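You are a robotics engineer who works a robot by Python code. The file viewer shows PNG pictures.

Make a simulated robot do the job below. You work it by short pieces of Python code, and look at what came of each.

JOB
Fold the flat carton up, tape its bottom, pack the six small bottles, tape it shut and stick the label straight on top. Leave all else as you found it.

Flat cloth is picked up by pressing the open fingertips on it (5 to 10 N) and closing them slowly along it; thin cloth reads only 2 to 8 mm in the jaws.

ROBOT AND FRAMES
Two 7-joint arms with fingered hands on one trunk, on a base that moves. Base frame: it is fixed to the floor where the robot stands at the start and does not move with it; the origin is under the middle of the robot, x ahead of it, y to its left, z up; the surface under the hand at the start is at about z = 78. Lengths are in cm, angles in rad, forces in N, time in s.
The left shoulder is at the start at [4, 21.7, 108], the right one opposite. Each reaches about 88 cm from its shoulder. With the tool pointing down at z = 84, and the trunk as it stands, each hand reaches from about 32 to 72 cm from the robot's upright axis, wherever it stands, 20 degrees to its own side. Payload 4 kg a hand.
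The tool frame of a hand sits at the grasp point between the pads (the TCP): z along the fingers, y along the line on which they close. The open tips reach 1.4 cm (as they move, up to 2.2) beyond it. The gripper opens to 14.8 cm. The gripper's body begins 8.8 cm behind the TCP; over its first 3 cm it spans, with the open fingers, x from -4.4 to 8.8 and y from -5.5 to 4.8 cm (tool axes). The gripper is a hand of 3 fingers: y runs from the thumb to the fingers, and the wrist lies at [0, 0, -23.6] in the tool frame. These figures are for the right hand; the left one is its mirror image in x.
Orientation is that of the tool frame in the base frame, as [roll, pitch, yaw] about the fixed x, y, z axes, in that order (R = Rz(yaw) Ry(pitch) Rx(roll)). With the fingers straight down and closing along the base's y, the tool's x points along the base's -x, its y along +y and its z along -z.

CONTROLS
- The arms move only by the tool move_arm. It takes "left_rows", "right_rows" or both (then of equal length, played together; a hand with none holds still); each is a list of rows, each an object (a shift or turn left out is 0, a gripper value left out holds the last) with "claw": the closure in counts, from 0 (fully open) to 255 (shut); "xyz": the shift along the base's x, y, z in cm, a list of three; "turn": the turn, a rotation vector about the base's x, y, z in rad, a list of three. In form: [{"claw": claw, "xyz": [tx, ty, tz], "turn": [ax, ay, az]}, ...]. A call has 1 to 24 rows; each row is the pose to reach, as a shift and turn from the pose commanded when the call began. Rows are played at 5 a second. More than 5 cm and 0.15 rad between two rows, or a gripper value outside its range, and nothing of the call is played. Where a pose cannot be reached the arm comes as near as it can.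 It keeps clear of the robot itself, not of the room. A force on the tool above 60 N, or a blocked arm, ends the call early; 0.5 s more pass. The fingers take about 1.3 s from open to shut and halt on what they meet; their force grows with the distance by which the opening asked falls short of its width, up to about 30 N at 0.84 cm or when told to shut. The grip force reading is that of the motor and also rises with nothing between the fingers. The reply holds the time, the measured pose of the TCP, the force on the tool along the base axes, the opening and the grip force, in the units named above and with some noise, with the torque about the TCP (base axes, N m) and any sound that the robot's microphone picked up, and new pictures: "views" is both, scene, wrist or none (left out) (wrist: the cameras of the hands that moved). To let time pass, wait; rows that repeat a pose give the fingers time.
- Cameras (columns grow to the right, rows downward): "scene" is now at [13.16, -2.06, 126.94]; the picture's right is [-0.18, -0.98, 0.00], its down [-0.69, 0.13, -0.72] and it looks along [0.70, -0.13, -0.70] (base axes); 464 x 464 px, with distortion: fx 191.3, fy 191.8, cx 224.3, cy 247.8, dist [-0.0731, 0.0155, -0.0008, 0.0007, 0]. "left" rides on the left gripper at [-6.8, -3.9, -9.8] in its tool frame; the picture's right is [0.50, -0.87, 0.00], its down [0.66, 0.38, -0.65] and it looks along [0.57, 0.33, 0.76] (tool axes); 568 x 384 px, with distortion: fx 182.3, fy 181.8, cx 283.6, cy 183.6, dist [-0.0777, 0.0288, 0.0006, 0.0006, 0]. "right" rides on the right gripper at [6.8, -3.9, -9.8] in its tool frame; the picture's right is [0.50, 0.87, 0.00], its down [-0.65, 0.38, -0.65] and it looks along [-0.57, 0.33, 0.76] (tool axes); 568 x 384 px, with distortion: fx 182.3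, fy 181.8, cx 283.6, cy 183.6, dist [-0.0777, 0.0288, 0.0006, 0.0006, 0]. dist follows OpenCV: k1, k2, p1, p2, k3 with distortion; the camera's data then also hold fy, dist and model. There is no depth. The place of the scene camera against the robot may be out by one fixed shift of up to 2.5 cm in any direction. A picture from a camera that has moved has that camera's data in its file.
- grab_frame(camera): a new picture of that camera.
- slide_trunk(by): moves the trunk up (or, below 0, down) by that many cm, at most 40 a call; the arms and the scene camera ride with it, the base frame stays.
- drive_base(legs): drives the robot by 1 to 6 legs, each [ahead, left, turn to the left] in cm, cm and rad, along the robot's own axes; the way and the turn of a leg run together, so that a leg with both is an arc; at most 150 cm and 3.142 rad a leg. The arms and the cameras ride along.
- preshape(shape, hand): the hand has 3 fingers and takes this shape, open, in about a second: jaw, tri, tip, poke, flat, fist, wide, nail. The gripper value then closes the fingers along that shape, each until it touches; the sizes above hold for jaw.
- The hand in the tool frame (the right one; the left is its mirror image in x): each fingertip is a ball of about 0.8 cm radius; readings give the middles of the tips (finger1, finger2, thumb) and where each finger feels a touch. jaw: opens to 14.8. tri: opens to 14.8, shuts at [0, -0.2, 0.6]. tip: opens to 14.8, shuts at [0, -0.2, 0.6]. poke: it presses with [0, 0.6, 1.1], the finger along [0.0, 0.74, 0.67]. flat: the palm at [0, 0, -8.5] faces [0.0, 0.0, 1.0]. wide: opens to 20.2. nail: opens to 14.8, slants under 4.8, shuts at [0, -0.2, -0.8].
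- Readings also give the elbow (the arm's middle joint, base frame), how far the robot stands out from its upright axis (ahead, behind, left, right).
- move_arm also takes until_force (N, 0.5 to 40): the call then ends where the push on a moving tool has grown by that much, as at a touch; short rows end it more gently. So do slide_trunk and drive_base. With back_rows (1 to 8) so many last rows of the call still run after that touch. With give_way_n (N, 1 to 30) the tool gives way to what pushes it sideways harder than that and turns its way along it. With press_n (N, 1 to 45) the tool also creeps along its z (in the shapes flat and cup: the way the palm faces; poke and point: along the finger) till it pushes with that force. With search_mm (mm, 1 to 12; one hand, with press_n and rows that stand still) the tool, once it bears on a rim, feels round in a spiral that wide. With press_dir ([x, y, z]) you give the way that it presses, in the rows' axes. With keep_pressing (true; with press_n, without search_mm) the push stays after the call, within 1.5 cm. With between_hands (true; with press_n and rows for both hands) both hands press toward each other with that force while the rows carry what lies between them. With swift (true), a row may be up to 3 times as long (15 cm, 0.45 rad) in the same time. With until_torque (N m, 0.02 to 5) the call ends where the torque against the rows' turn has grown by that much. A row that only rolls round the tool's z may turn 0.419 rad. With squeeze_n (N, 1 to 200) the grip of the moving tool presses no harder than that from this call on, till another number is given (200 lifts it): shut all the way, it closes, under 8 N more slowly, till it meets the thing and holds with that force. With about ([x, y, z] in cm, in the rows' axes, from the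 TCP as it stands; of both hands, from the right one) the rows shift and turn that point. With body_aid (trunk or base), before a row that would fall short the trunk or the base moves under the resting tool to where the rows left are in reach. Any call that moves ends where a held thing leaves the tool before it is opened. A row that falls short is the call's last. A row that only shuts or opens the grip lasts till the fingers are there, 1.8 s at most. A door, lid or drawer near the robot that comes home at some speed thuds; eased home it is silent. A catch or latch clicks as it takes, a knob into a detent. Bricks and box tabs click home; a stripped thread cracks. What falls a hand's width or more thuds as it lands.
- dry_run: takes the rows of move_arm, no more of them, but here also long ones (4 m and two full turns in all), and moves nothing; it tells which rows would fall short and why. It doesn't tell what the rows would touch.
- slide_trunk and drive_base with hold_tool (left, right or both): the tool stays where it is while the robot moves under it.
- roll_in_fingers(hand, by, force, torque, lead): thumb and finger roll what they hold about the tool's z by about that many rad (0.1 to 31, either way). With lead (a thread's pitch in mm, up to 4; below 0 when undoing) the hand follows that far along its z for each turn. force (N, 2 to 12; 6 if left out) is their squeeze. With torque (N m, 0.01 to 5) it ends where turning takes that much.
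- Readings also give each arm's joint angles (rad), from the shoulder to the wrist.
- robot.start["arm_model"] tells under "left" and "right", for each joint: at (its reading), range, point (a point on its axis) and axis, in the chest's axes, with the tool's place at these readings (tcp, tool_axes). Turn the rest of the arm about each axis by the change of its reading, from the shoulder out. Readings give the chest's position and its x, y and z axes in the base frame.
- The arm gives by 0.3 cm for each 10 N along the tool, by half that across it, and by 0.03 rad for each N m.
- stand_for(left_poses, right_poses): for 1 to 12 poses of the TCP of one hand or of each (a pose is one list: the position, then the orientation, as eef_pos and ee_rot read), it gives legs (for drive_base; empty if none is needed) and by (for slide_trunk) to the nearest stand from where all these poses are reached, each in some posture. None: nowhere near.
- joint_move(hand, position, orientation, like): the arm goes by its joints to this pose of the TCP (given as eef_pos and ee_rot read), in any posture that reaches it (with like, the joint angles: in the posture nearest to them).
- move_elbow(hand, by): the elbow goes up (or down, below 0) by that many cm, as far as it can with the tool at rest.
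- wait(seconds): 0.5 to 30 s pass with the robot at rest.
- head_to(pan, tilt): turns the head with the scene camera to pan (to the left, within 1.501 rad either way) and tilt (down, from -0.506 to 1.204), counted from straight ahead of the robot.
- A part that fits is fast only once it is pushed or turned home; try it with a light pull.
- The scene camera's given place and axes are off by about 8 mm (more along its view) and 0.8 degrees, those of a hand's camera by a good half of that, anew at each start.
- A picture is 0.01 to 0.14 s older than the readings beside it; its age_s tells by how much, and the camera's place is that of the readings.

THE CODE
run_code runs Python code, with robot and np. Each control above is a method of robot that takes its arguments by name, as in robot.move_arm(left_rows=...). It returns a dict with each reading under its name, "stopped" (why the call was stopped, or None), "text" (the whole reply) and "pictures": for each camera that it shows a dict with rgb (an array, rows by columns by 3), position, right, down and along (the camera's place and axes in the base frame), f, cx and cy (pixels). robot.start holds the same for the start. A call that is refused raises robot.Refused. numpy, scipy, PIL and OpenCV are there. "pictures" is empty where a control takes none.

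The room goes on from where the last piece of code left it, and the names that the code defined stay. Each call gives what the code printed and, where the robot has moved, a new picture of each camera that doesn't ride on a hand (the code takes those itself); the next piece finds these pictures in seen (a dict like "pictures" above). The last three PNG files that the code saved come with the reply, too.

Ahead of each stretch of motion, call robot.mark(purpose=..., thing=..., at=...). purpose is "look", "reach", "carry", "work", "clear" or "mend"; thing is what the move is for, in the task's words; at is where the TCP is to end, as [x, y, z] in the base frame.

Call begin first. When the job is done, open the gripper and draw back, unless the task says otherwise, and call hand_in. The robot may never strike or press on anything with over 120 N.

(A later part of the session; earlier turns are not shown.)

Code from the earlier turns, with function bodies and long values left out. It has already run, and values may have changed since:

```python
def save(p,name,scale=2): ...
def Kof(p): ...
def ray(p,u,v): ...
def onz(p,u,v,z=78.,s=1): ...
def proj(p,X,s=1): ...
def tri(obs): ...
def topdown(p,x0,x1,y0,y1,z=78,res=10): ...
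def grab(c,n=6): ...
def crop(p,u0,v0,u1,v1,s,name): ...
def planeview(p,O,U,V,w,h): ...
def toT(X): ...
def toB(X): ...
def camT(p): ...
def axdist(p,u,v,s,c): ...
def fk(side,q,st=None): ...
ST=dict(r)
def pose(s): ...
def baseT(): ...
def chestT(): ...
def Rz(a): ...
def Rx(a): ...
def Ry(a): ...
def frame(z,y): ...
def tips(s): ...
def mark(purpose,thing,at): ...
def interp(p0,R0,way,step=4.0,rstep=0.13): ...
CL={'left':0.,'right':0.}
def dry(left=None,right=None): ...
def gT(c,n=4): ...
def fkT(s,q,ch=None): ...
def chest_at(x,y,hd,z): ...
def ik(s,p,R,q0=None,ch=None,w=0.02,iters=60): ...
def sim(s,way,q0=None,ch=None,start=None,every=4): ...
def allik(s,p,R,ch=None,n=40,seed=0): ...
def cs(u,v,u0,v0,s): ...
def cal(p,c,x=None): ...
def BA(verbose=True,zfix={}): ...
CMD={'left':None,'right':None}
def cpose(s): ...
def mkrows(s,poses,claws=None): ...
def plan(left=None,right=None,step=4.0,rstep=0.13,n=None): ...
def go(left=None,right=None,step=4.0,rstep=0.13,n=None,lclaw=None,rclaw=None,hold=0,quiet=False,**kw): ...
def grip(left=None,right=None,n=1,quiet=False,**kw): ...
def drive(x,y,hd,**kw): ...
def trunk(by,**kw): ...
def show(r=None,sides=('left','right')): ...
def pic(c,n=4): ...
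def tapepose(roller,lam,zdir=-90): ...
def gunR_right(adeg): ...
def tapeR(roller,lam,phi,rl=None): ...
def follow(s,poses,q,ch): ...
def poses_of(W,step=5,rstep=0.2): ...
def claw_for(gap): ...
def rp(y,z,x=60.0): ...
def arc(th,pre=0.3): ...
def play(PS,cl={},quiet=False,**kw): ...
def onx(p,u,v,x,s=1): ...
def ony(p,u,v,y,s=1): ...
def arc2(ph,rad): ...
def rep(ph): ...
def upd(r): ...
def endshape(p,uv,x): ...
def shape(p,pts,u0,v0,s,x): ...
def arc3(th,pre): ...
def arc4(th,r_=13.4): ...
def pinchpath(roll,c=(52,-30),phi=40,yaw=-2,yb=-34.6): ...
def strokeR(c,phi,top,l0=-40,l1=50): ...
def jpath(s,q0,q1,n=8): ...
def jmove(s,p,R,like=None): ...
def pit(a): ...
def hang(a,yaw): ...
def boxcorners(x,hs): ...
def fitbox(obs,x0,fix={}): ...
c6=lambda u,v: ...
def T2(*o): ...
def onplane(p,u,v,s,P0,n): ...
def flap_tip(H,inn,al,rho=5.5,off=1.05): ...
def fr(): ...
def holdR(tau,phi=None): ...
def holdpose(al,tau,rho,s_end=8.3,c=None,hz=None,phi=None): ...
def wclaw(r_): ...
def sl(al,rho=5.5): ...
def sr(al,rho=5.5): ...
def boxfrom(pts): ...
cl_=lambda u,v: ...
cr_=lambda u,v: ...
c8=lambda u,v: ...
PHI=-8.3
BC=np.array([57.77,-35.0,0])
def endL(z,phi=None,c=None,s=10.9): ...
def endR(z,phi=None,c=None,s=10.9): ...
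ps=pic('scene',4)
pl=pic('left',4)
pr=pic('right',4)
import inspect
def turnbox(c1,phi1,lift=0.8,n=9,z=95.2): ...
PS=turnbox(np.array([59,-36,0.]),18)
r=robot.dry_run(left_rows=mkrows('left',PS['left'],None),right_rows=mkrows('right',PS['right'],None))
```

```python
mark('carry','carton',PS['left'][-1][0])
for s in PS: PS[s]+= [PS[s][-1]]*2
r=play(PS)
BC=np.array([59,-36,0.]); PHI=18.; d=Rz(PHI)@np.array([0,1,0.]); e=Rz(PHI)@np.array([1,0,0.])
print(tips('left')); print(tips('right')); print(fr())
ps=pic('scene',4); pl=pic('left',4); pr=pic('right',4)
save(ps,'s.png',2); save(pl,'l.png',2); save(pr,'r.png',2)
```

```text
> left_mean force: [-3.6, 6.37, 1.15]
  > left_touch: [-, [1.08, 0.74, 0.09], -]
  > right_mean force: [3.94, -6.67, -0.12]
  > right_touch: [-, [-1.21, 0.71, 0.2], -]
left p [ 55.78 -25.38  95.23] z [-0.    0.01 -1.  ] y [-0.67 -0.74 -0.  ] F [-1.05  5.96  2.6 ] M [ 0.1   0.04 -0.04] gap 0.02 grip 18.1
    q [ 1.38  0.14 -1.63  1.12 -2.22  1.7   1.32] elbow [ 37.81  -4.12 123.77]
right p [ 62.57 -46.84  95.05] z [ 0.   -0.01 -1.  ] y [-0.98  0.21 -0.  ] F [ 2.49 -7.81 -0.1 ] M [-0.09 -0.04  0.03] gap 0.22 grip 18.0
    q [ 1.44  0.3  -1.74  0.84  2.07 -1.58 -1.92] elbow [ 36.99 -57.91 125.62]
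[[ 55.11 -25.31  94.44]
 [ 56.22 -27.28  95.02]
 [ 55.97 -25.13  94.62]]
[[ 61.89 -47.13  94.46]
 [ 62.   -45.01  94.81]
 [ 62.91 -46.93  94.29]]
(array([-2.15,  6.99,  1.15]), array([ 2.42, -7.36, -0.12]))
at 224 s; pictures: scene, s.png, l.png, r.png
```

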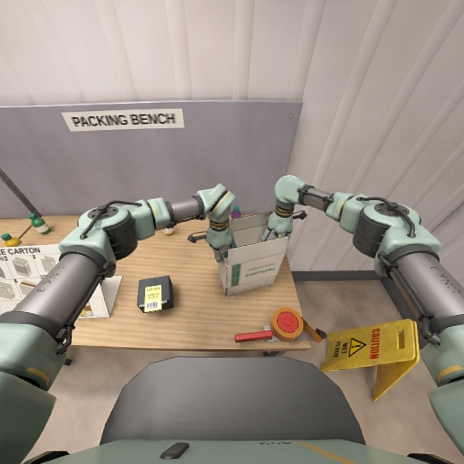

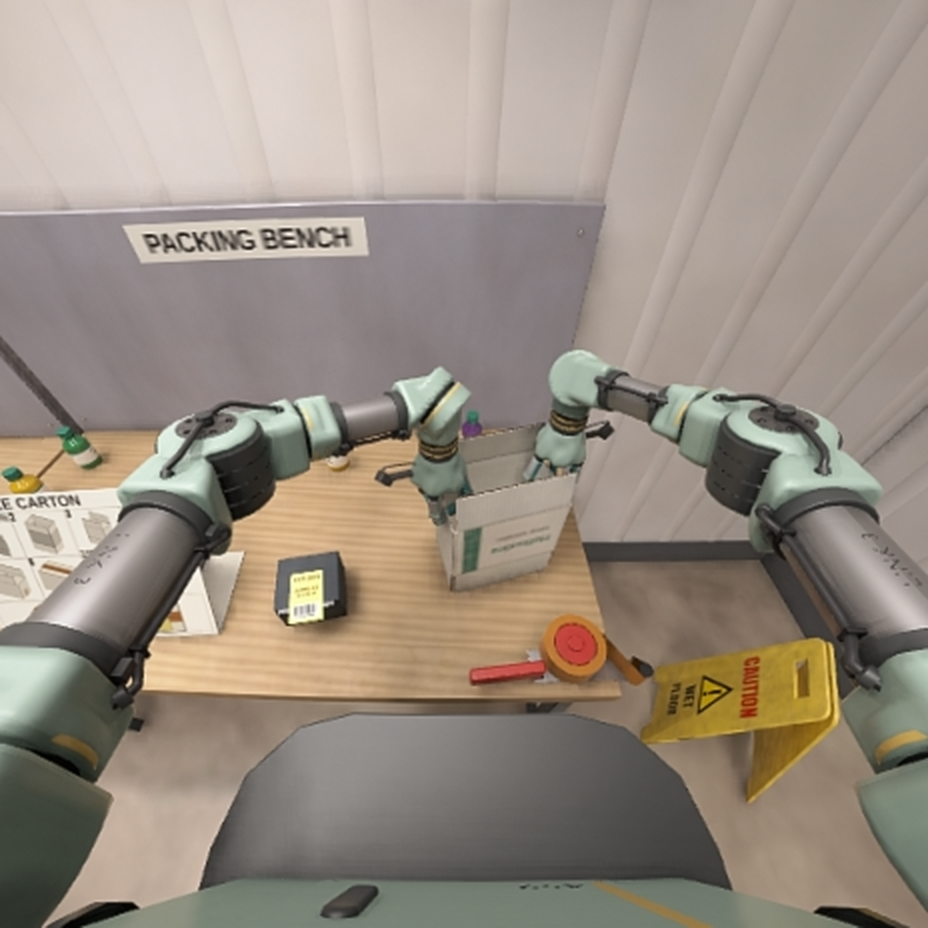

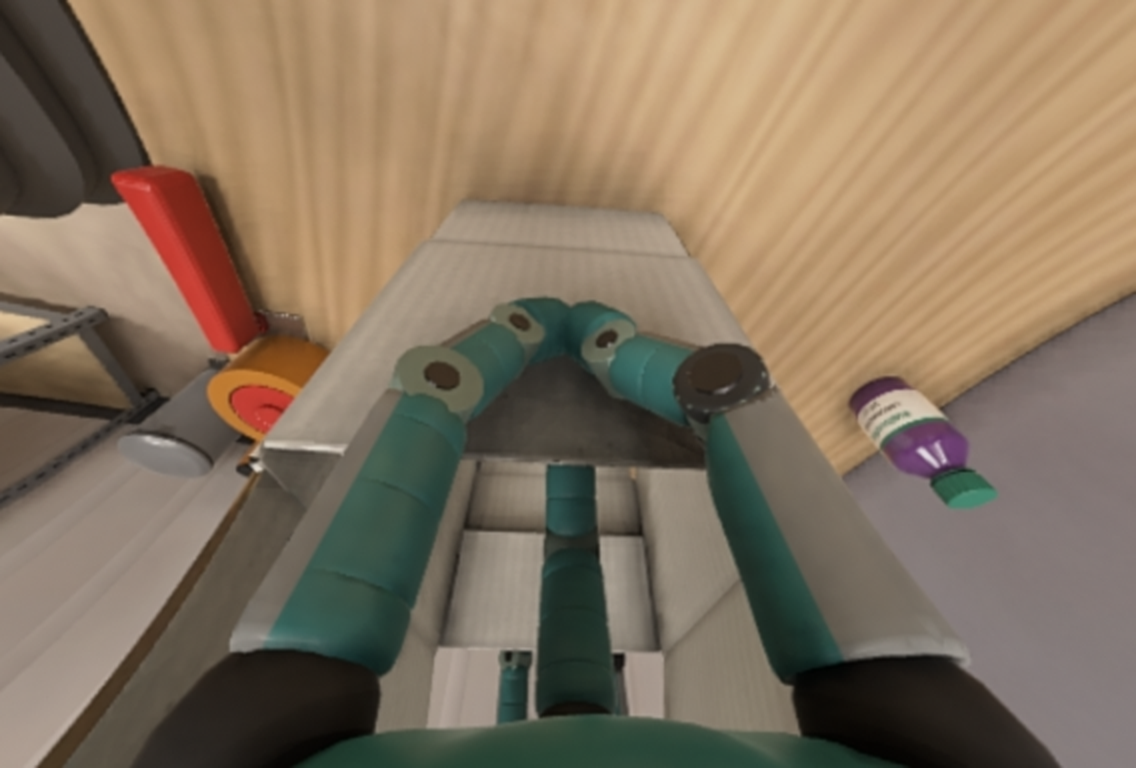

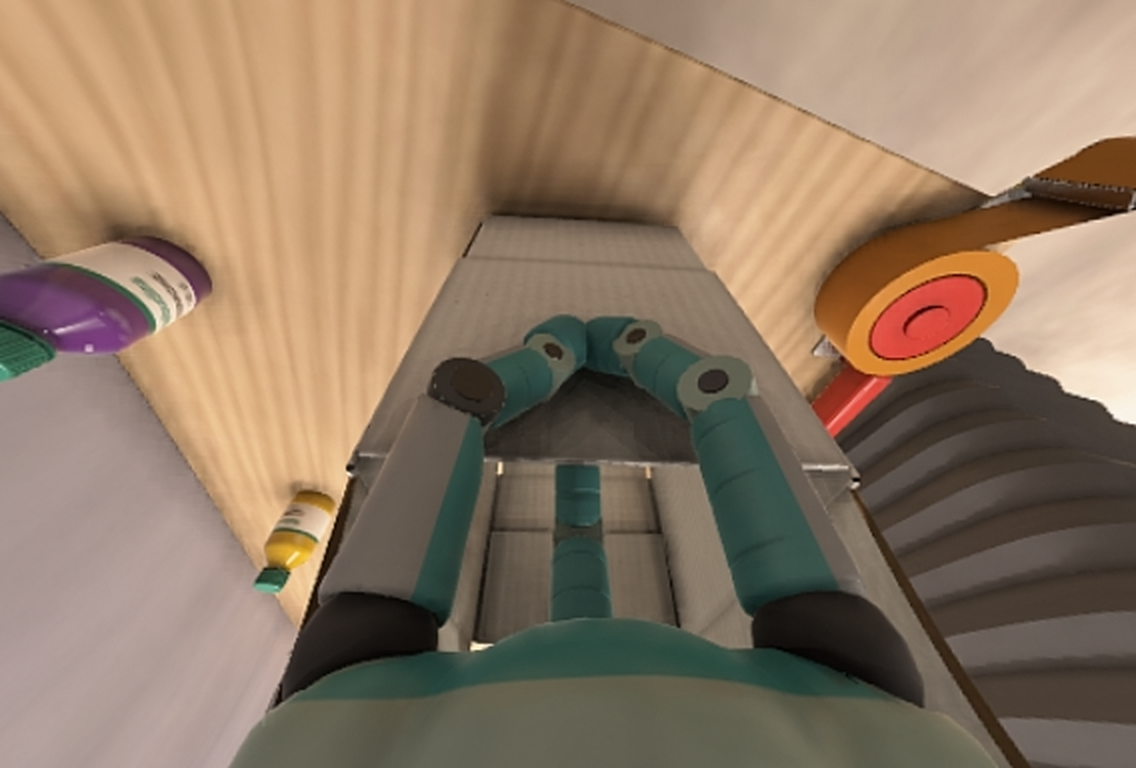

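```python
print([ (r_,round(wclaw(r_)),round(claw_for(1.5*r_-1.6+0.0))) for r_ in (2,3,3.6,4.1,5)])
```

```text
[(2, 225, 231), (3, 199, 205), (3.6, 184, 190), (4.1, 172, 177), (5, 149, 153)]
at 224 s; pictures: none, as the robot has not moved
```

```python
seq=[(2.3,95.3),(2.9,95.8),(3.6,96.8),(4.1,98.0),(4.3,99.4),(4.6,101.0),(5.0,102.5),(5.0,102.5)]
PS={'left':[endL(z) for r_,z in seq],'right':[endR(z) for r_,z in seq]}
cl={'left':[wclaw(r_) for r_,z in seq],'right':[claw_for(2*r_-1.6) for r_,z in seq]}
mark('clear','short flaps of the carton',PS['left'][-1][0])
r=play(PS,cl,squeeze_n=200); CL['left']=cl['left'][-1]; CL['right']=cl['right'][-1]
ps=pic('scene',4); pl=pic('left',4); pr=pic('right',4)
save(ps,'s.png',2); save(pl,'l.png',2); save(pr,'r.png',2)
```

```text
left p [ 55.92 -25.55 102.52] z [-0.  0. -1.] y [-0.67 -0.75  0.  ] F [-0.53 -0.09  0.2 ] M [ 0.03  0.   -0.01] gap 8.43 grip 0.0
    q [ 1.51  0.17 -1.62  1.19 -2.17  1.8   1.31] elbow [ 38.5   -3.28 128.85]
right p [ 62.57 -46.46 102.27] z [-0.  0. -1.] y [-0.98  0.21  0.  ] F [-0.82 -0.02  0.1 ] M [-0.02 -0.02  0.05] gap 8.39 grip 0.1
    q [ 1.56  0.34 -1.75  0.94  2.19 -1.7  -1.82] elbow [ 37.44 -59.44 130.35]
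at 227 s; pictures: scene, s.png, l.png, r.png
```

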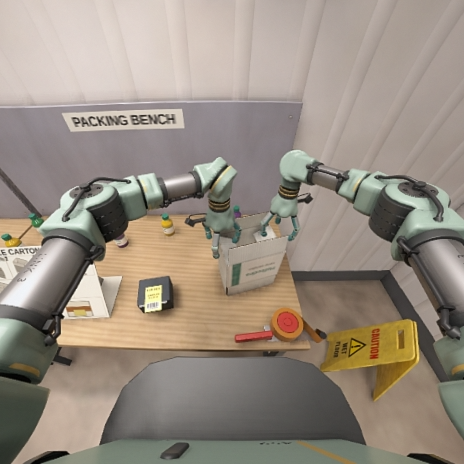

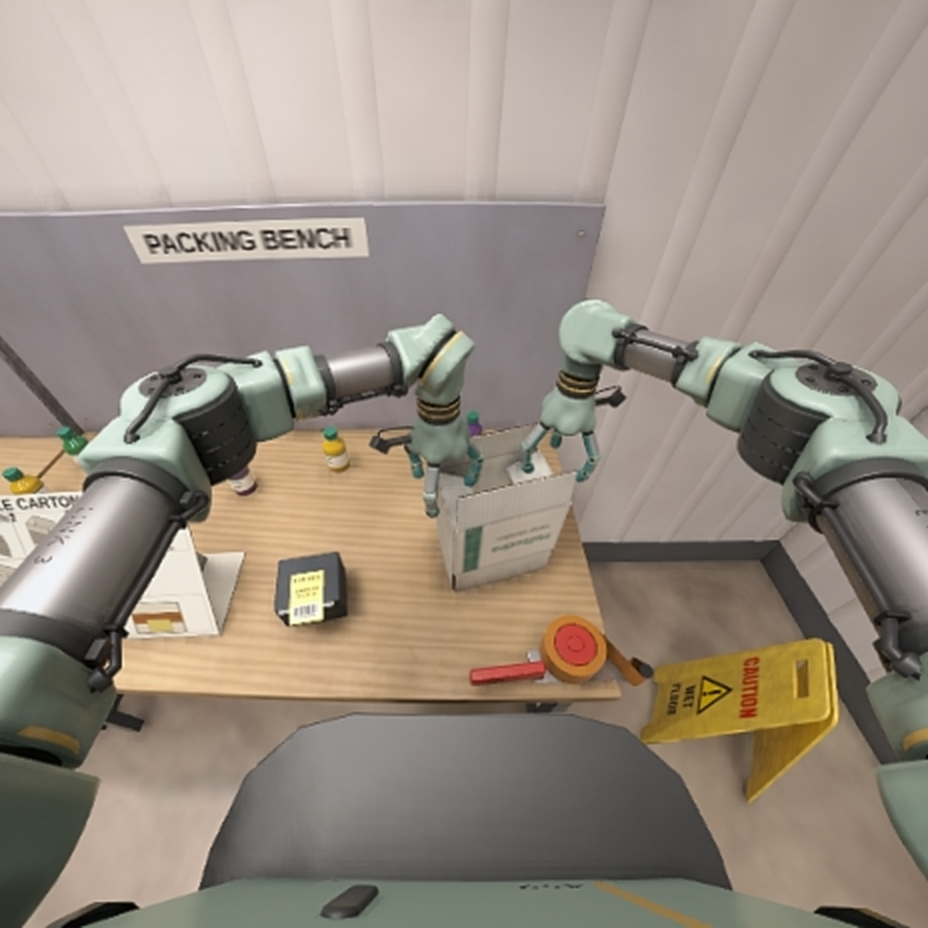

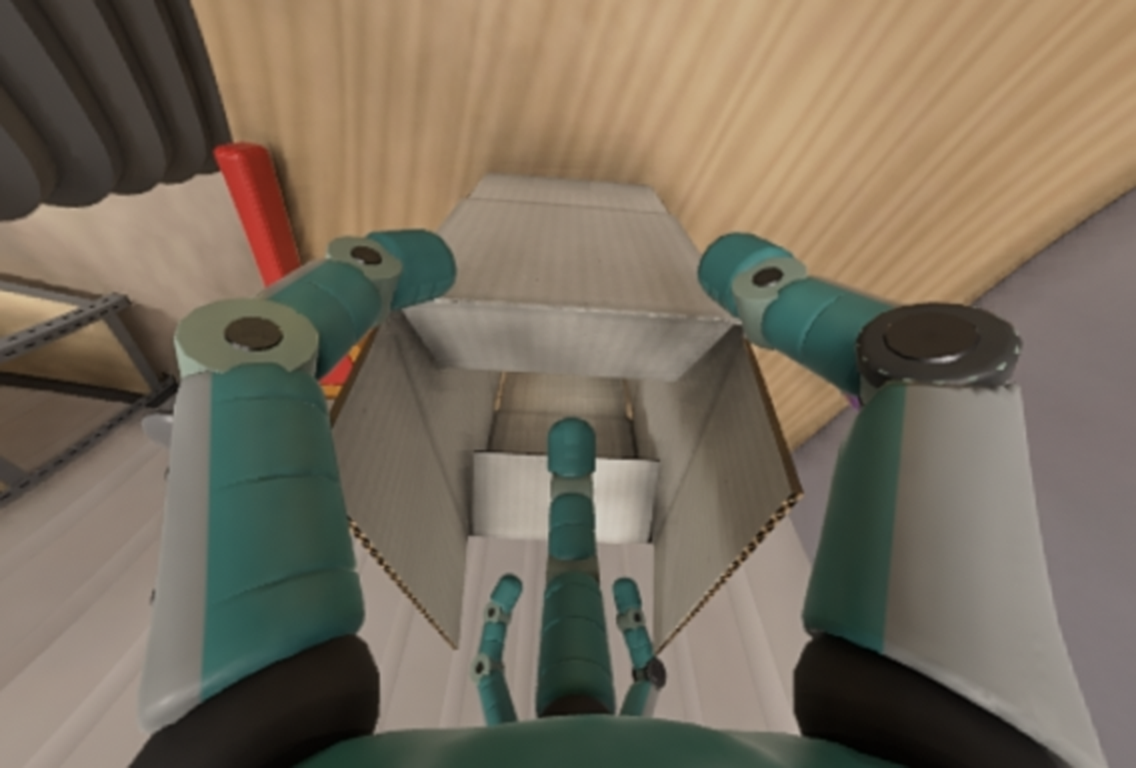

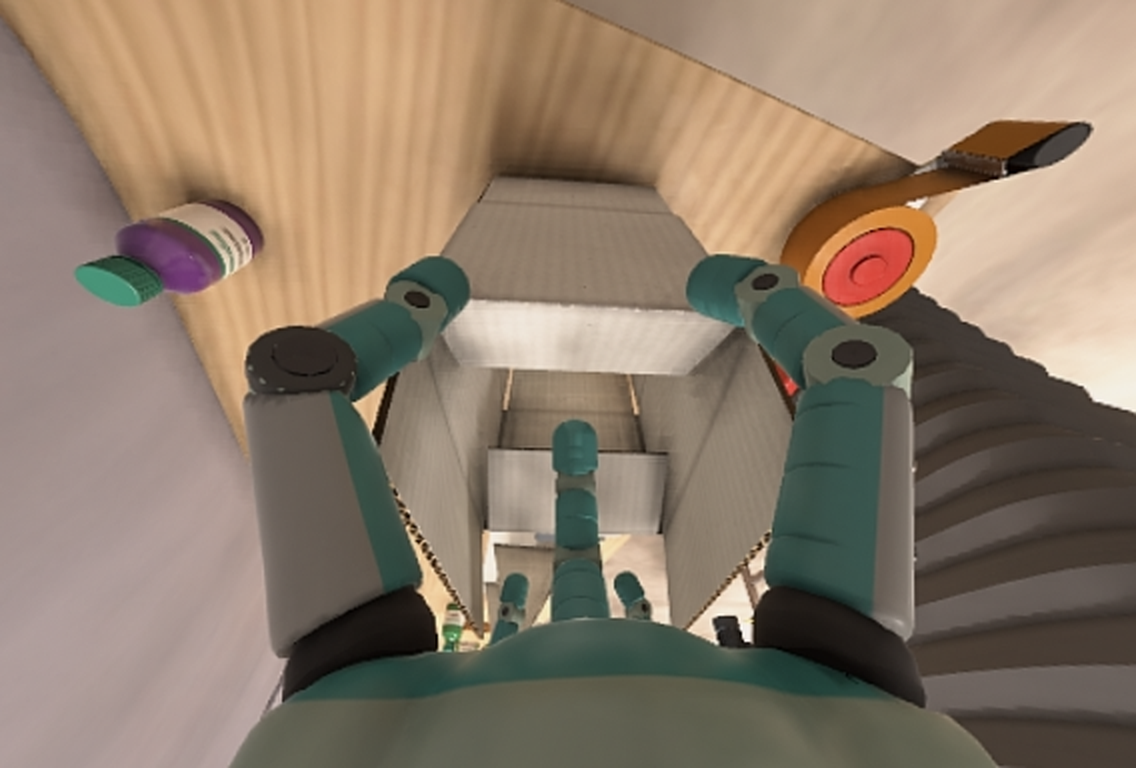

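```python
def loc(P): v=P-BC; return np.array([v@e,v@d,P[2]]).round(2)
for nm,a,b in (('Lnear',(438,367),(668,453)),('Lfar',(676,381),(488,449)),('Rnear',(473,451),(688,375)),('Rfar',(659,461),(465,367))):
    P=T2((pl,*a,2),(pr,*b,2)); print(nm,P if not isinstance(P,np.ndarray) else loc(P))
for nm,obs in (('far top left',[(pl,803,494,2),(pr,482,637,2)]),('near top left',[(pr,675,628,2),(ps,456,499,2)]),('near top right',[(pl,457,648,2),(ps,576,470,2)])):
    P=T2(*obs); print(nm,loc(P))
for nm,p_,uv in (('near bottom left',ps,(453,589)),('near bottom right',ps,(549,568)),('L bottom near',pl,(488,174)),('L bottom far',pl,(653,186)),('R bottom far',pr,(496,177)),('R bottom near',pr,(655,187))):
    print(nm,loc(onz(p_,*uv,78.05,2)))
```

```text
[ 50.71 -34.22  95.2 ] [0.19 0.19]
Lnear [-7.34  4.26 95.2 ]
[ 64.49 -30.67  95.28] [0.03 0.03]
Lfar [ 6.87  3.37 95.28]
[ 53.78 -42.1   95.26] [0.06 0.06]
Rnear [-6.84 -4.18 95.26]
[ 67.35 -38.5   95.34] [0.16 0.16]
Rfar [ 7.17 -4.96 95.34]
[ 62.36 -24.81 106.34] [0.15 0.15]
far top left [  6.66   9.6  106.34]
[ 49.74 -28.57 105.75] [0.07 0.07]
near top left [ -6.51   9.93 105.75]
[ 55.76 -48.16 106.4 ] [0.06 0.06]
near top right [ -6.84 -10.57 106.4 ]
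near bottom left [-7.09 10.3  78.05]
near bottom right [ -8.68 -11.07  78.05]
L bottom near [-6.7  10.99 78.05]
L bottom far [ 7.39 10.18 78.05]
R bottom far [  6.8  -11.9   78.05]
R bottom near [ -7.09 -11.    78.05]
at 227 s; pictures: none, as the robot has not moved
```

```python
BC=BC+(-0.05)*e+(-0.4)*d
pre=[]
p1,R1,r1=holdpose(0,8,5.4,s_end=13.5); p2,R2,r2=holdpose(0,12,5.4,s_end=7.2)
print(r1,r2,loc(p1),loc(p2),wclaw(10.3))
FS=[(0,12,5.4),(7,13,5.3),(14,14,5.2),(21,16,5.1),(28,19,5.0),(35,22,4.9),(42,26,4.8),(49,30,4.7),(56,35,4.6),(63,40,4.5),(70,45,4.4),(76,50,4.3),(82,55,4.2),(86,58,4.15),(88,60,4.1)]
def fs_pose(k):
    al,tau,rho=FS[k]; return holdpose(al,tau,rho,s_end=7.2+0.6*max(0,(tau-30))/30)
for k in range(len(FS)):
    p,R,r_=fs_pose(k); print(FS[k],loc(p),round(r_,2))
q=sim('left',[(p1,R1),(p2,R2)]+[fs_pose(k)[:2] for k in range(len(FS))])
```

```text
9.468822170900692 9.468822170900692 [ -0.     8.81 105.08] [ -0.     2.57 105.4 ] 15.148514851485134
(0, 12, 5.4) [ -0.     2.57 105.4 ] 9.47
(7, 13, 5.3) [ -0.     3.06 105.8 ] 8.71
(14, 14, 5.2) [ -0.     3.47 105.84] 7.98
(21, 16, 5.1) [ -0.     3.87 105.7 ] 7.28
(28, 19, 5.0) [ -0.     4.26 105.53] 6.62
(35, 22, 4.9) [ -0.     4.64 105.27] 6.01
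(42, 26, 4.8) [ -0.     5.01 104.97] 5.46
(49, 30, 4.7) [ -0.     5.35 104.6 ] 4.98
(56, 35, 4.6) [ -0.     5.78 104.2 ] 4.56
(63, 40, 4.5) [ -0.     6.17 103.75] 4.21
(70, 45, 4.4) [ -0.     6.53 103.26] 3.93
(76, 50, 4.3) [ -0.     6.85 102.84] 3.78
(82, 55, 4.2) [ -0.     7.14 102.42] 3.67
(86, 58, 4.15) [ -0.     7.31 102.14] 3.61
(88, 60, 4.1) [ -0.     7.41 102.01] 3.62
3 [ 57.75 -32.31 105.51] [ 1.42  0.18 -1.4   1.22 -2.14  1.58  1.38] err 0.0 0.00 elb [ 38.28  -2.84 126.14]
7 [ 57.03 -30.1  103.14] [ 1.08  0.44 -1.12  1.5  -2.06  1.15  1.38] err 0.0 0.00 elb [ 32.88   6.47 115.97]
9 [ 56.79 -29.34 102.01] [ 0.89  0.48 -0.97  1.5  -1.88  0.95  1.18] err 0.0 0.00 elb [ 29.22   8.02 111.17]
at 227 s; pictures: none, as the robot has not moved
```

```python
mark('reach','long flaps of the carton',p2)
pR_,RR_=endR(109.5,s=15)
r=go(left=[(p1,R1)],right=[(endR(106,s=12)),(pR_,RR_)],n=6,lclaw=wclaw(10.1),quiet=True)
r=go(left=[(p2,R2)],n=3,lclaw=wclaw(9.9),quiet=True)
print([loc(t) for t in tips('left')],ST['left_touch'] if 'left_touch' in ST else None)
mark('work','long flaps of the carton',fs_pose(6)[0])
K=range(0,7)
r=play({'left':[fs_pose(k)[:2] for k in K]+[fs_pose(6)[:2]]*2},{'left':[wclaw(fs_pose(k)[2]) for k in K]+[wclaw(fs_pose(6)[2])]*2},until_force=12); CL['left']=wclaw(fs_pose(6)[2])
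print([loc(t) for t in tips('left')])
ps=pic('scene',4); pl=pic('left',4); pr=pic('right',4)
save(ps,'s.png',2); save(pl,'l.png',2); save(pr,'r.png',2)
```

```text
[array([ -8.32,   7.5 , 104.72]), array([  0.22,  -7.01, 107.78]), array([  8.68,   7.53, 104.67])] None
  > left_mean force: [-0.78, -1.4, 8.64]
  > left_touch: [[-3.75, 2.52, 0.94], -, [-0.28, -6.11, 1.12]]
  > right_mean force: [-0.15, -0.03, 0.22]
left p [ 57.56 -31.58 105.41] z [ 0.14 -0.41 -0.9 ] y [-0.69 -0.69  0.21] F [-1.04 -1.92  8.1 ] M [0.15 0.05 0.07] gap 7.55 grip 0.1
    q [ 1.35  0.27 -1.31  1.34 -2.17  1.51  1.42] elbow [ 37.15   0.27 123.85]
[array([ -4.43,   6.32, 103.91]), array([  0.08,   2.08, 105.74]), array([  5.48,   7.66, 103.45])]
at 233 s; pictures: scene, s.png, l.png, r.png
```

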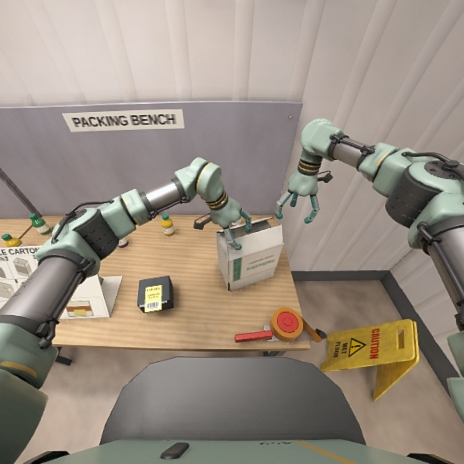

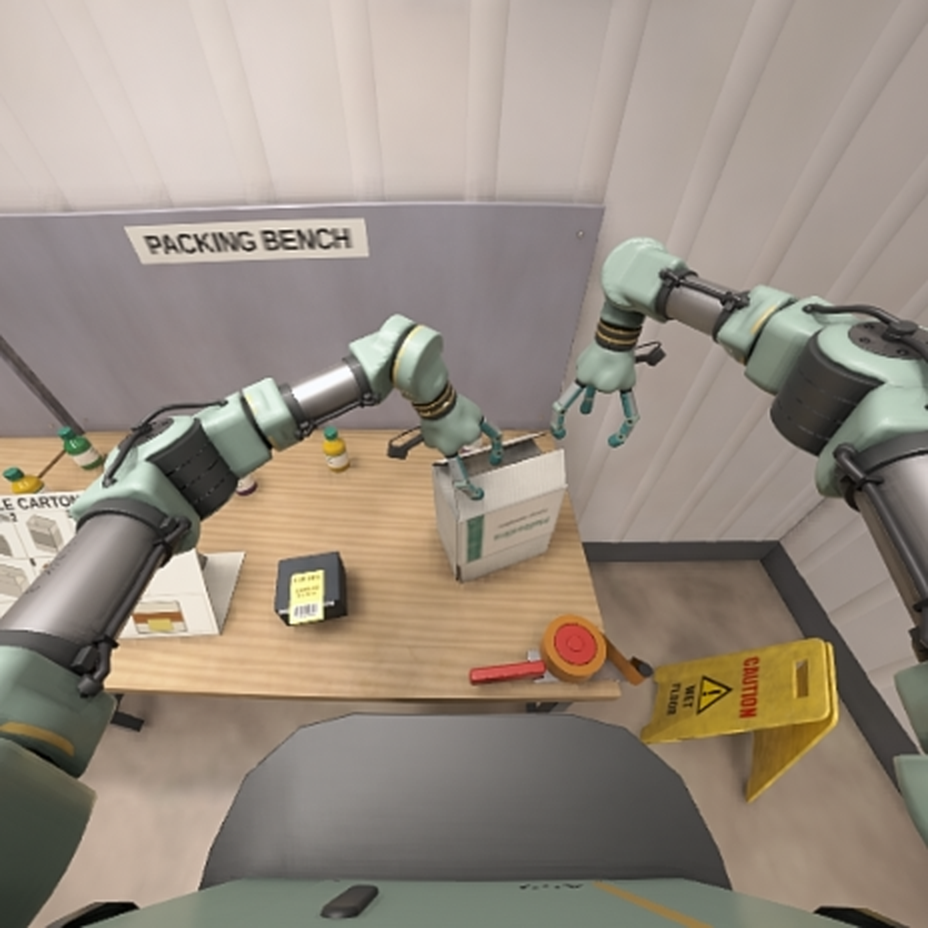

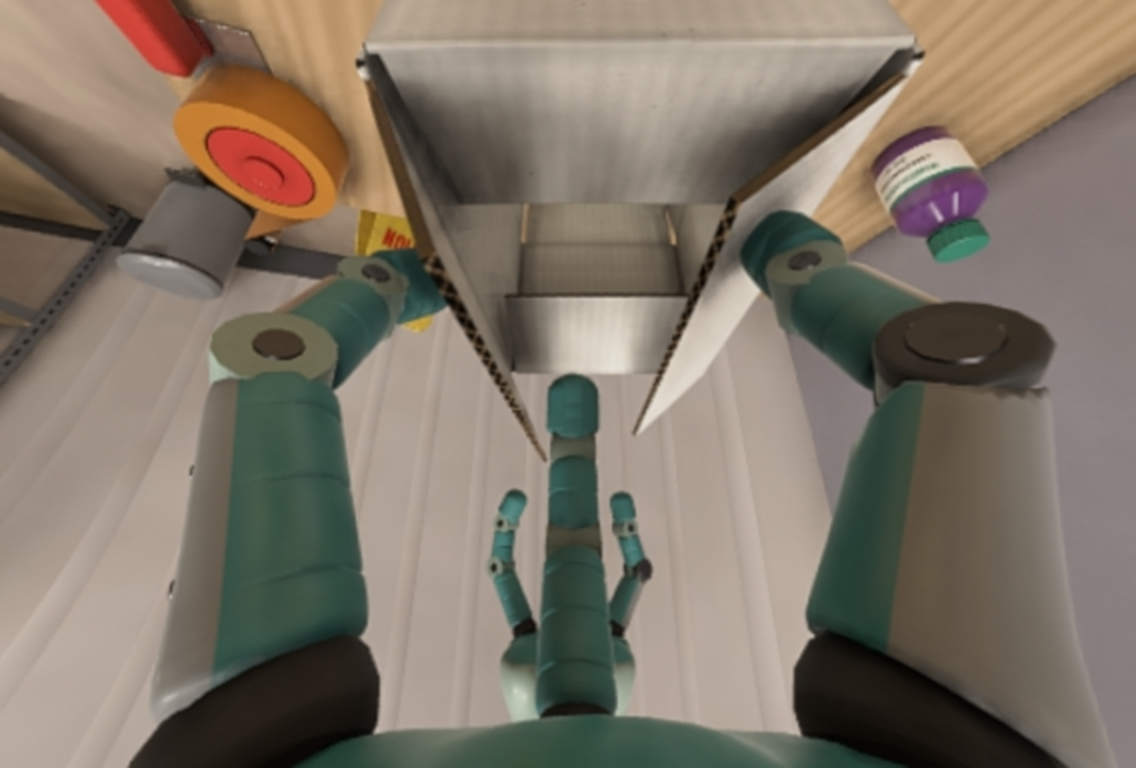

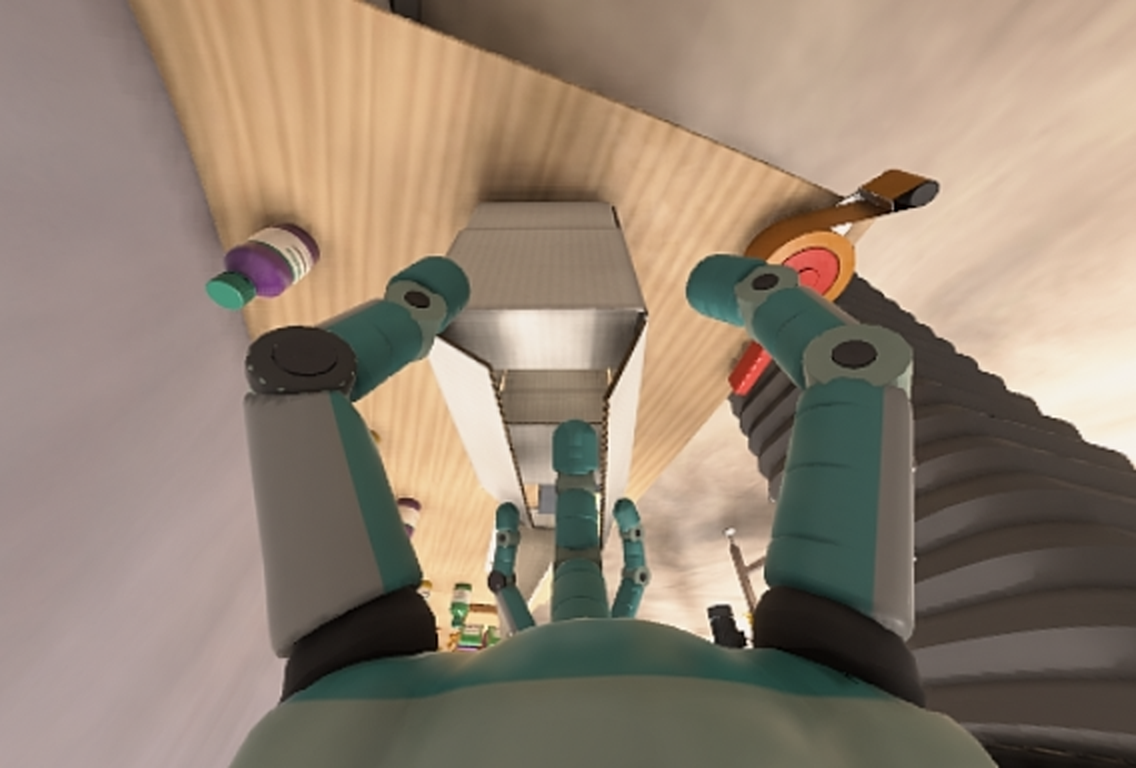

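```python
print(ST['left_fingertips'])
for nm,obs in (('far tip left',[(pl,733,198,2),(pr,531,527,2)]),('far tip right',[(pl,635,434,2),(pr,494,370,2)]),('near tip right',[(pl,546,461,2),(pr,608,399,2),(ps,563,449,2)]),('near tip left',[(pl,429,259,2),(pr,602,548,2)]),
   ('near rim right',[(pr,645,313,2),(ps,567,484,2)]),('near rim left',[(pl,362,60,2),(ps,457,516,2)])):
    P=T2(*obs); print(nm,loc(P))
for nm,p_,uv,z in (('near bottom left',ps,(459,581),78.05),('near bottom right',ps,(549,553),78.05),('R bottom far',pr,(481,202),78.05),('R bottom near',pr,(612,202),78.05),('rim L near',pl,(362,45),98.7),('rim L far',pl,(918,38),98.7),('rim R near',pr,(645,309),98.7),('rim R far (L)',pl,(686,372),98.7),('rim R near (L)',pl,(512,372),98.7)):
    print(nm,loc(onz(p_,*uv,z,2)))
```

```text
[[-3.78, 3.0, 0.79], [2.46, 1.37, 0.99], [-0.08, -6.3, 0.65]]
[ 59.8  -25.82 103.46] [0.06 0.06]
far tip left [  3.96   9.84 103.46]
[ 66.9  -44.93 104.34] [0.3 0.3]
far tip right [  4.81 -10.53 104.34]
[ 60.88 -46.95 106.39] [0.16 0.11 0.17]
near tip right [ -1.55 -10.59 106.39]
[ 53.46 -27.65 105.44] [0.07 0.07]
near tip left [ -2.64  10.05 105.44]
[ 58.46 -48.75 100.01] [0.03 0.03]
near rim right [ -4.4  -11.56 100.01]
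[ 50.95 -28.38  99.51] [0.54 0.54]
near rim left [-5.25 10.13 99.51]
near bottom left [-5.73  8.93 78.05]
near bottom right [ -5.25 -12.45  78.05]
R bottom far [  9.83 -12.08  78.05]
R bottom near [ -4.43 -11.95  78.05]
rim L near [-5.46 10.68 98.7 ]
rim L far [ 9.24 10.82 98.7 ]
rim R near [ -4.66 -11.02  98.7 ]
rim R far (L) [ 10.18 -12.5   98.7 ]
rim R near (L) [ -4.55 -12.64  98.7 ]
at 233 s; pictures: none, as the robot has not moved
```

```python
def setbox(c,phi):
    global BC,PHI,d,e
    BC=np.array([c[0],c[1],0.]); PHI=phi; d=Rz(PHI)@np.array([0,1,0.]); e=Rz(PHI)@np.array([1,0,0.])
setbox(BC+2.2*e-0.3*d,20.)
print(BC,loc(pose('left')[0]))
S2=[(47,27,4.9,-1.3),(53,28,4.9,-0.8),(60,30,4.85,-0.5),(67,32,4.8,-0.3),(74,35,4.7,-0.15),(80,38,4.6,-0.1)]
rows=[];cls=[]
for al,tau,rho,off in S2:
    p,R,r_=holdpose(al,tau,rho,s_end=7.3); rows.append((p+off*e,R)); cls.append(wclaw(r_+0.3)); print(loc(p+off*e),r_)
mark('work','long flaps of the carton',rows[-1][0])
r=play({'left':rows+[rows[-1]]*2},{'left':cls+[cls[-1]]*2},until_force=14); CL['left']=cls[-1]
print([loc(t) for t in tips('left')],ST['left_fingertips'])
ps=pic('scene',4); pl=pic('left',4); pr=pic('right',4)
save(ps,'s.png',2); save(pl,'l.png',2); save(pr,'r.png',2)
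```

```text
[ 61.26 -36.     0.  ] [ -1.97   5.42 105.41]
[ -1.3    5.36 104.73] 4.9634702334048075
[ -0.8    5.6  104.33] 4.490185939861794
[ -0.5    5.85 103.82] 4.041312692431263
[ -0.3    6.06 103.28] 3.663173016071086
[ -0.15   6.25 102.73] 3.4153664952735574
[ -0.1    6.38 102.27] 3.283524842737615
STOPPED: stopped in row 8 (left hand): the held thing left the tool; the commanded pose is now the measured one
  > left_mean force: [-3.51, -1.32, 9.75]
  > right_mean force: [-0.17, 0.08, 0.1]
  > stopped in row 8 (left hand): the held thing left the tool; the commanded pose is now the measured one
left p [ 59.07 -29.9  102.27] z [ 0.2  -0.58 -0.79] y [-0.68 -0.66  0.31] F [ 0.73  0.05 -0.3 ] M [ 0.02 -0.    0.03] gap 5.56 grip 0.1
    q [ 1.17  0.36 -1.19  1.38 -2.13  1.28  1.39] elbow [ 34.5    4.1  118.36]
[array([ -3.07,   7.56, 100.7 ]), array([  0.09,   3.33, 103.94]), array([  3.08,   7.48, 100.65])] [[-3.12, 1.77, 0.6], [3.08, 1.7, 0.6], [-0.01, -3.54, 0.65]]
at 236 s; pictures: scene, s.png, l.png, r.png
```

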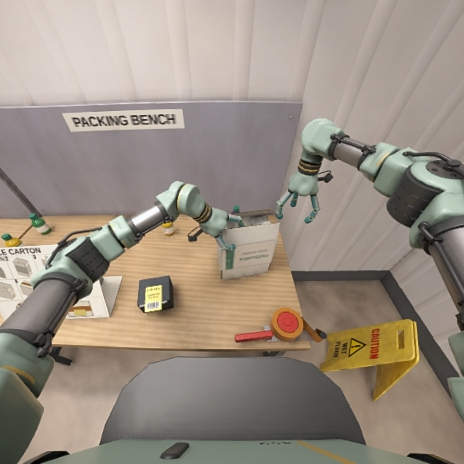

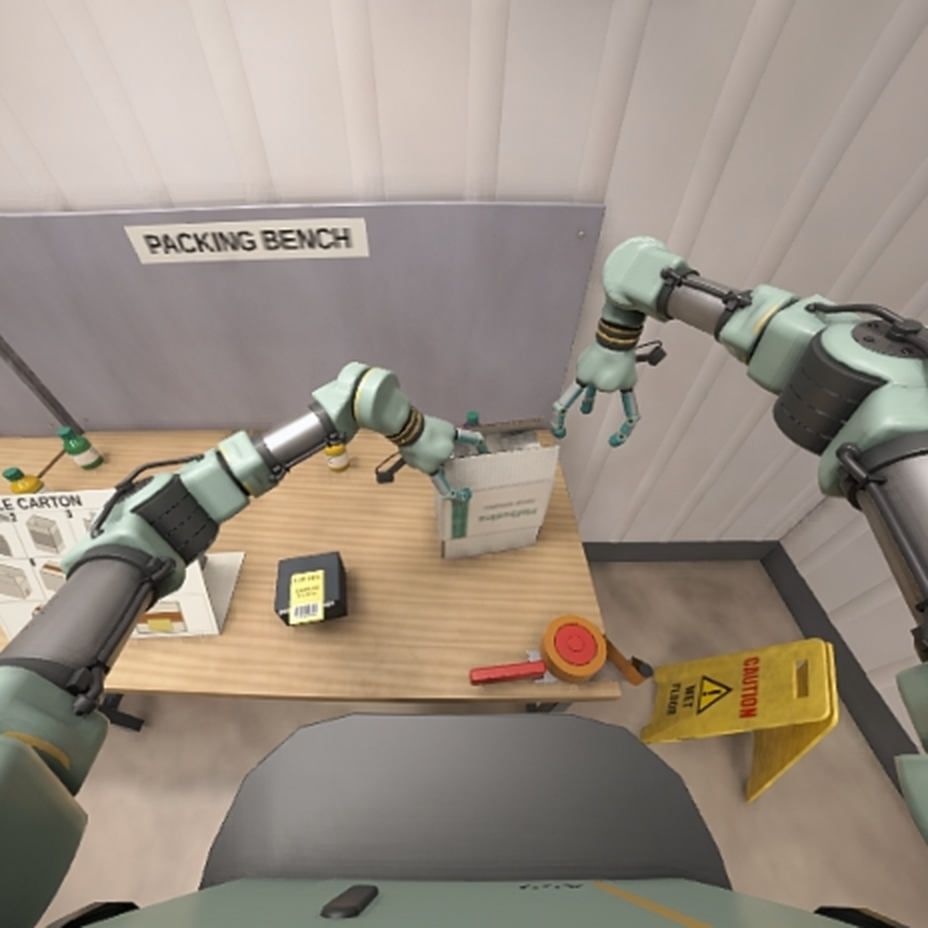

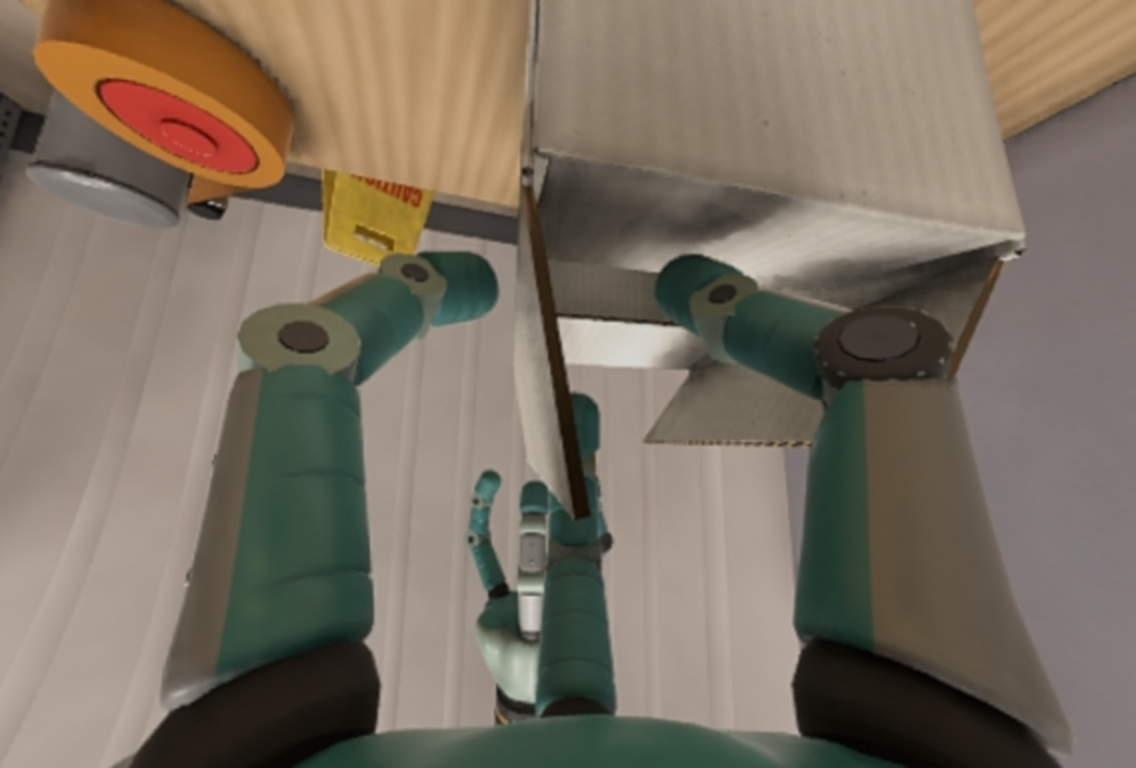

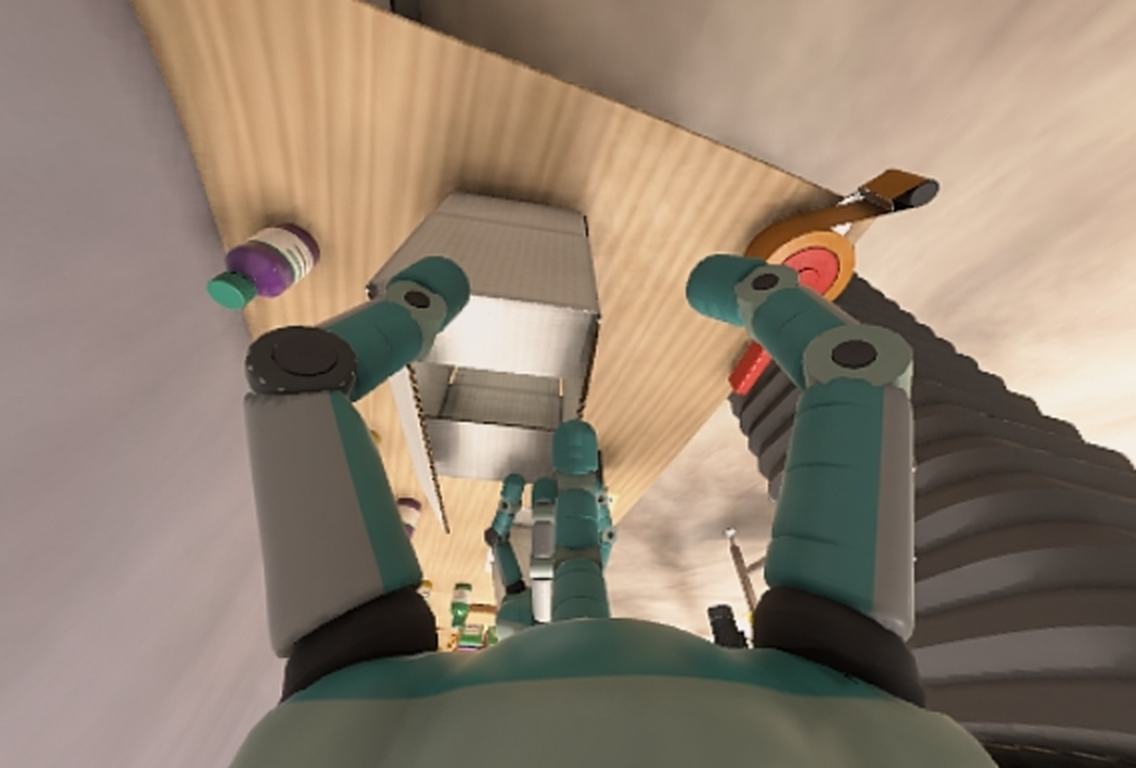

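```python
pts={}
for nm,obs in (('near rim left',[(pl,528,176,2),(ps,441,499,2)]),('near rim right',[(pr,598,317,2),(ps,555,478,2)]),('far tip right',[(pl,644,441,2),(pr,408,364,2),(ps,541,418,2)]),('near tip right',[(ps,559,446,2),(pr,581,420,2)]),('near tip left',[(pl,583,517,2),(ps,440,462,2)])):
    P=T2(*obs); pts[nm]=P; print(nm)
ln=onz(pl,528,172,98.9,2); lf=onz(pl,1024,247,98.9,2); rn=onz(pr,598,317,98.9,2); rf=onz(pr,369,289,98.9,2)
print(ln,lf,rn,rf); c,ya,yb_=boxfrom([ln,lf,rn,rf])
print(onz(ps,445,559,78.05,2),onz(ps,535,545,78.05,2),onz(pr,455,192,78.05,2),onz(pr,583,214,78.05,2))
print('far tip left',onz(pr,447,532,pts['far tip right'][2],2))
print(tips('left'))
```

```text
[ 56.53 -26.09  98.29] [0.31 0.31]
near rim left
[ 60.8  -47.08  99.16] [0.06 0.06]
near rim right
[ 71.07 -44.85 104.96] [0.18 0.16 0.17]
far tip right
[ 61.46 -45.96 106.9 ] [0.52 0.52]
near tip right
[ 57.87 -25.79 106.04] [0.23 0.23]
near tip left
[ 56.61 -25.57  98.9 ] [ 71.26 -23.11  98.9 ] [ 60.76 -46.87  98.9 ] [ 75.4  -44.51  98.9 ]
centre [ 66.01 -35.01  98.9 ] len 21.75 wid 14.84 yaw 11.0 short-wall yaw 9.3
[ 56.26 -26.63  78.05] [ 60.08 -46.97  78.05] [ 74.93 -45.07  78.05] [ 61.04 -46.93  78.05]
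far tip left [ 67.23 -25.49 104.96]
[[ 55.79 -29.94 100.7 ]
 [ 60.21 -32.84 103.94]
 [ 61.6  -27.92 100.65]]
at 236 s; pictures: none, as the robot has not moved
```

```python
setbox([66.0,-35.0],10.6)
pL,RL=pose('left')
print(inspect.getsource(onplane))
def pin(u,v,az,side):
    rad=RL@np.array([np.cos(az),np.sin(az),0]); tan=RL@np.array([-np.sin(az),np.cos(az),0])
    cam=pl['position']; sg=np.sign((cam-pL)@tan)
    P=onplane(pl,u,v,pL+sg*side*tan,tan,2); return np.round([(P-pL)@rad,(P-pL)@RL[:,2]],2)
az1=np.radians(150); azt=np.radians(-90)
for nm,a,b in (('r0.8',((520,322),(441,376)),((607,340),(714,378))),('r3.55',((413,272),(303,336)),((722,293),(880,338))),('r5',((366,254),(253,334)),((767,276),(929,338)))):
    print(nm,'f1',[pin(*x,az1,s_) for x,s_ in zip(a,(0.8,0.9))],'thumb',[pin(*x,azt,s_) for x,s_ in zip(b,(0.8,0.9))])
print('base f1',pin(270,680,az1,1.0),pin(935,690,azt,1.0))
```

```text
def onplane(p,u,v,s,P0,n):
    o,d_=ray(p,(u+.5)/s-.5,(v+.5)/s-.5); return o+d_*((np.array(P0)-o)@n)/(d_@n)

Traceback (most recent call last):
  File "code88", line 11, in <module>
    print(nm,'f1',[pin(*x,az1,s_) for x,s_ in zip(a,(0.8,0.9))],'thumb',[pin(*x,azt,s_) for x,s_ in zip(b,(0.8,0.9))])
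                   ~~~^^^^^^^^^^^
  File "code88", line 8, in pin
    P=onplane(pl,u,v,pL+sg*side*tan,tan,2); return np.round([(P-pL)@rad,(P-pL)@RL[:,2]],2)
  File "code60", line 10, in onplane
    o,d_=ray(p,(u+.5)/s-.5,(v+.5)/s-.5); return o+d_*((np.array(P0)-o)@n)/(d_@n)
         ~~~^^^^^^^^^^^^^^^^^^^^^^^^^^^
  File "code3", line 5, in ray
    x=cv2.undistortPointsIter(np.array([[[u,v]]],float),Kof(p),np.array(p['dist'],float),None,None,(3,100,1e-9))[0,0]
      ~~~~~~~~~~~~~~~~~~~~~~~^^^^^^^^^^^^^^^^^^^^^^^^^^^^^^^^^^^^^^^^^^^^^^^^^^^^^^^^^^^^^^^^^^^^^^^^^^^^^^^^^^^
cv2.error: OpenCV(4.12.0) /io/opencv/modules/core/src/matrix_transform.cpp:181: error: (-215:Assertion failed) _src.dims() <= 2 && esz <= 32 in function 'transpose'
at 236 s; pictures: none, as the robot has not moved
```

```python
def pin(u,v,az,side):
    rad=RL@np.array([np.cos(az),np.sin(az),0]); tan=RL@np.array([-np.sin(az),np.cos(az),0])
    cam=pl['position']; sg=np.sign((cam-pL)@tan)
    P=onplane(pl,u,v,2,pL+sg*side*tan,tan); return np.round([(P-pL)@rad,(P-pL)@RL[:,2]],2)
for nm,a,b in (('r0.8',((520,322),(441,376)),((607,340),(714,378))),('r3.55',((413,272),(303,336)),((722,293),(880,338))),('r5',((366,254),(253,334)),((767,276),(929,338)))):
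    print(nm,'f1',[pin(*x,az1,s_) for x,s_ in zip(a,(0.8,0.9))],'thumb',[pin(*x,azt,s_) for x,s_ in zip(b,(0.8,0.9))])
print('base f1',pin(270,680,az1,1.0),pin(935,690,azt,1.0))
```

```text
r0.8 f1 [array([2.03, 0.  ]), array([ 3.6 , -3.36])] thumb [array([ 1.86, -0.76]), array([ 4.11, -3.65])]
r3.55 f1 [array([5.31, 0.03]), array([ 6.26, -3.7 ])] thumb [array([ 5.14, -0.87]), array([ 6.97, -4.12])]
r5 f1 [array([ 6.54, -0.12]), array([ 6.91, -4.08])] thumb [array([ 6.25, -0.97]), array([ 7.5 , -4.47])]
base f1 [ 4.14 -8.56] [ 4.84 -8.62]
at 236 s; pictures: none, as the robot has not moved
```

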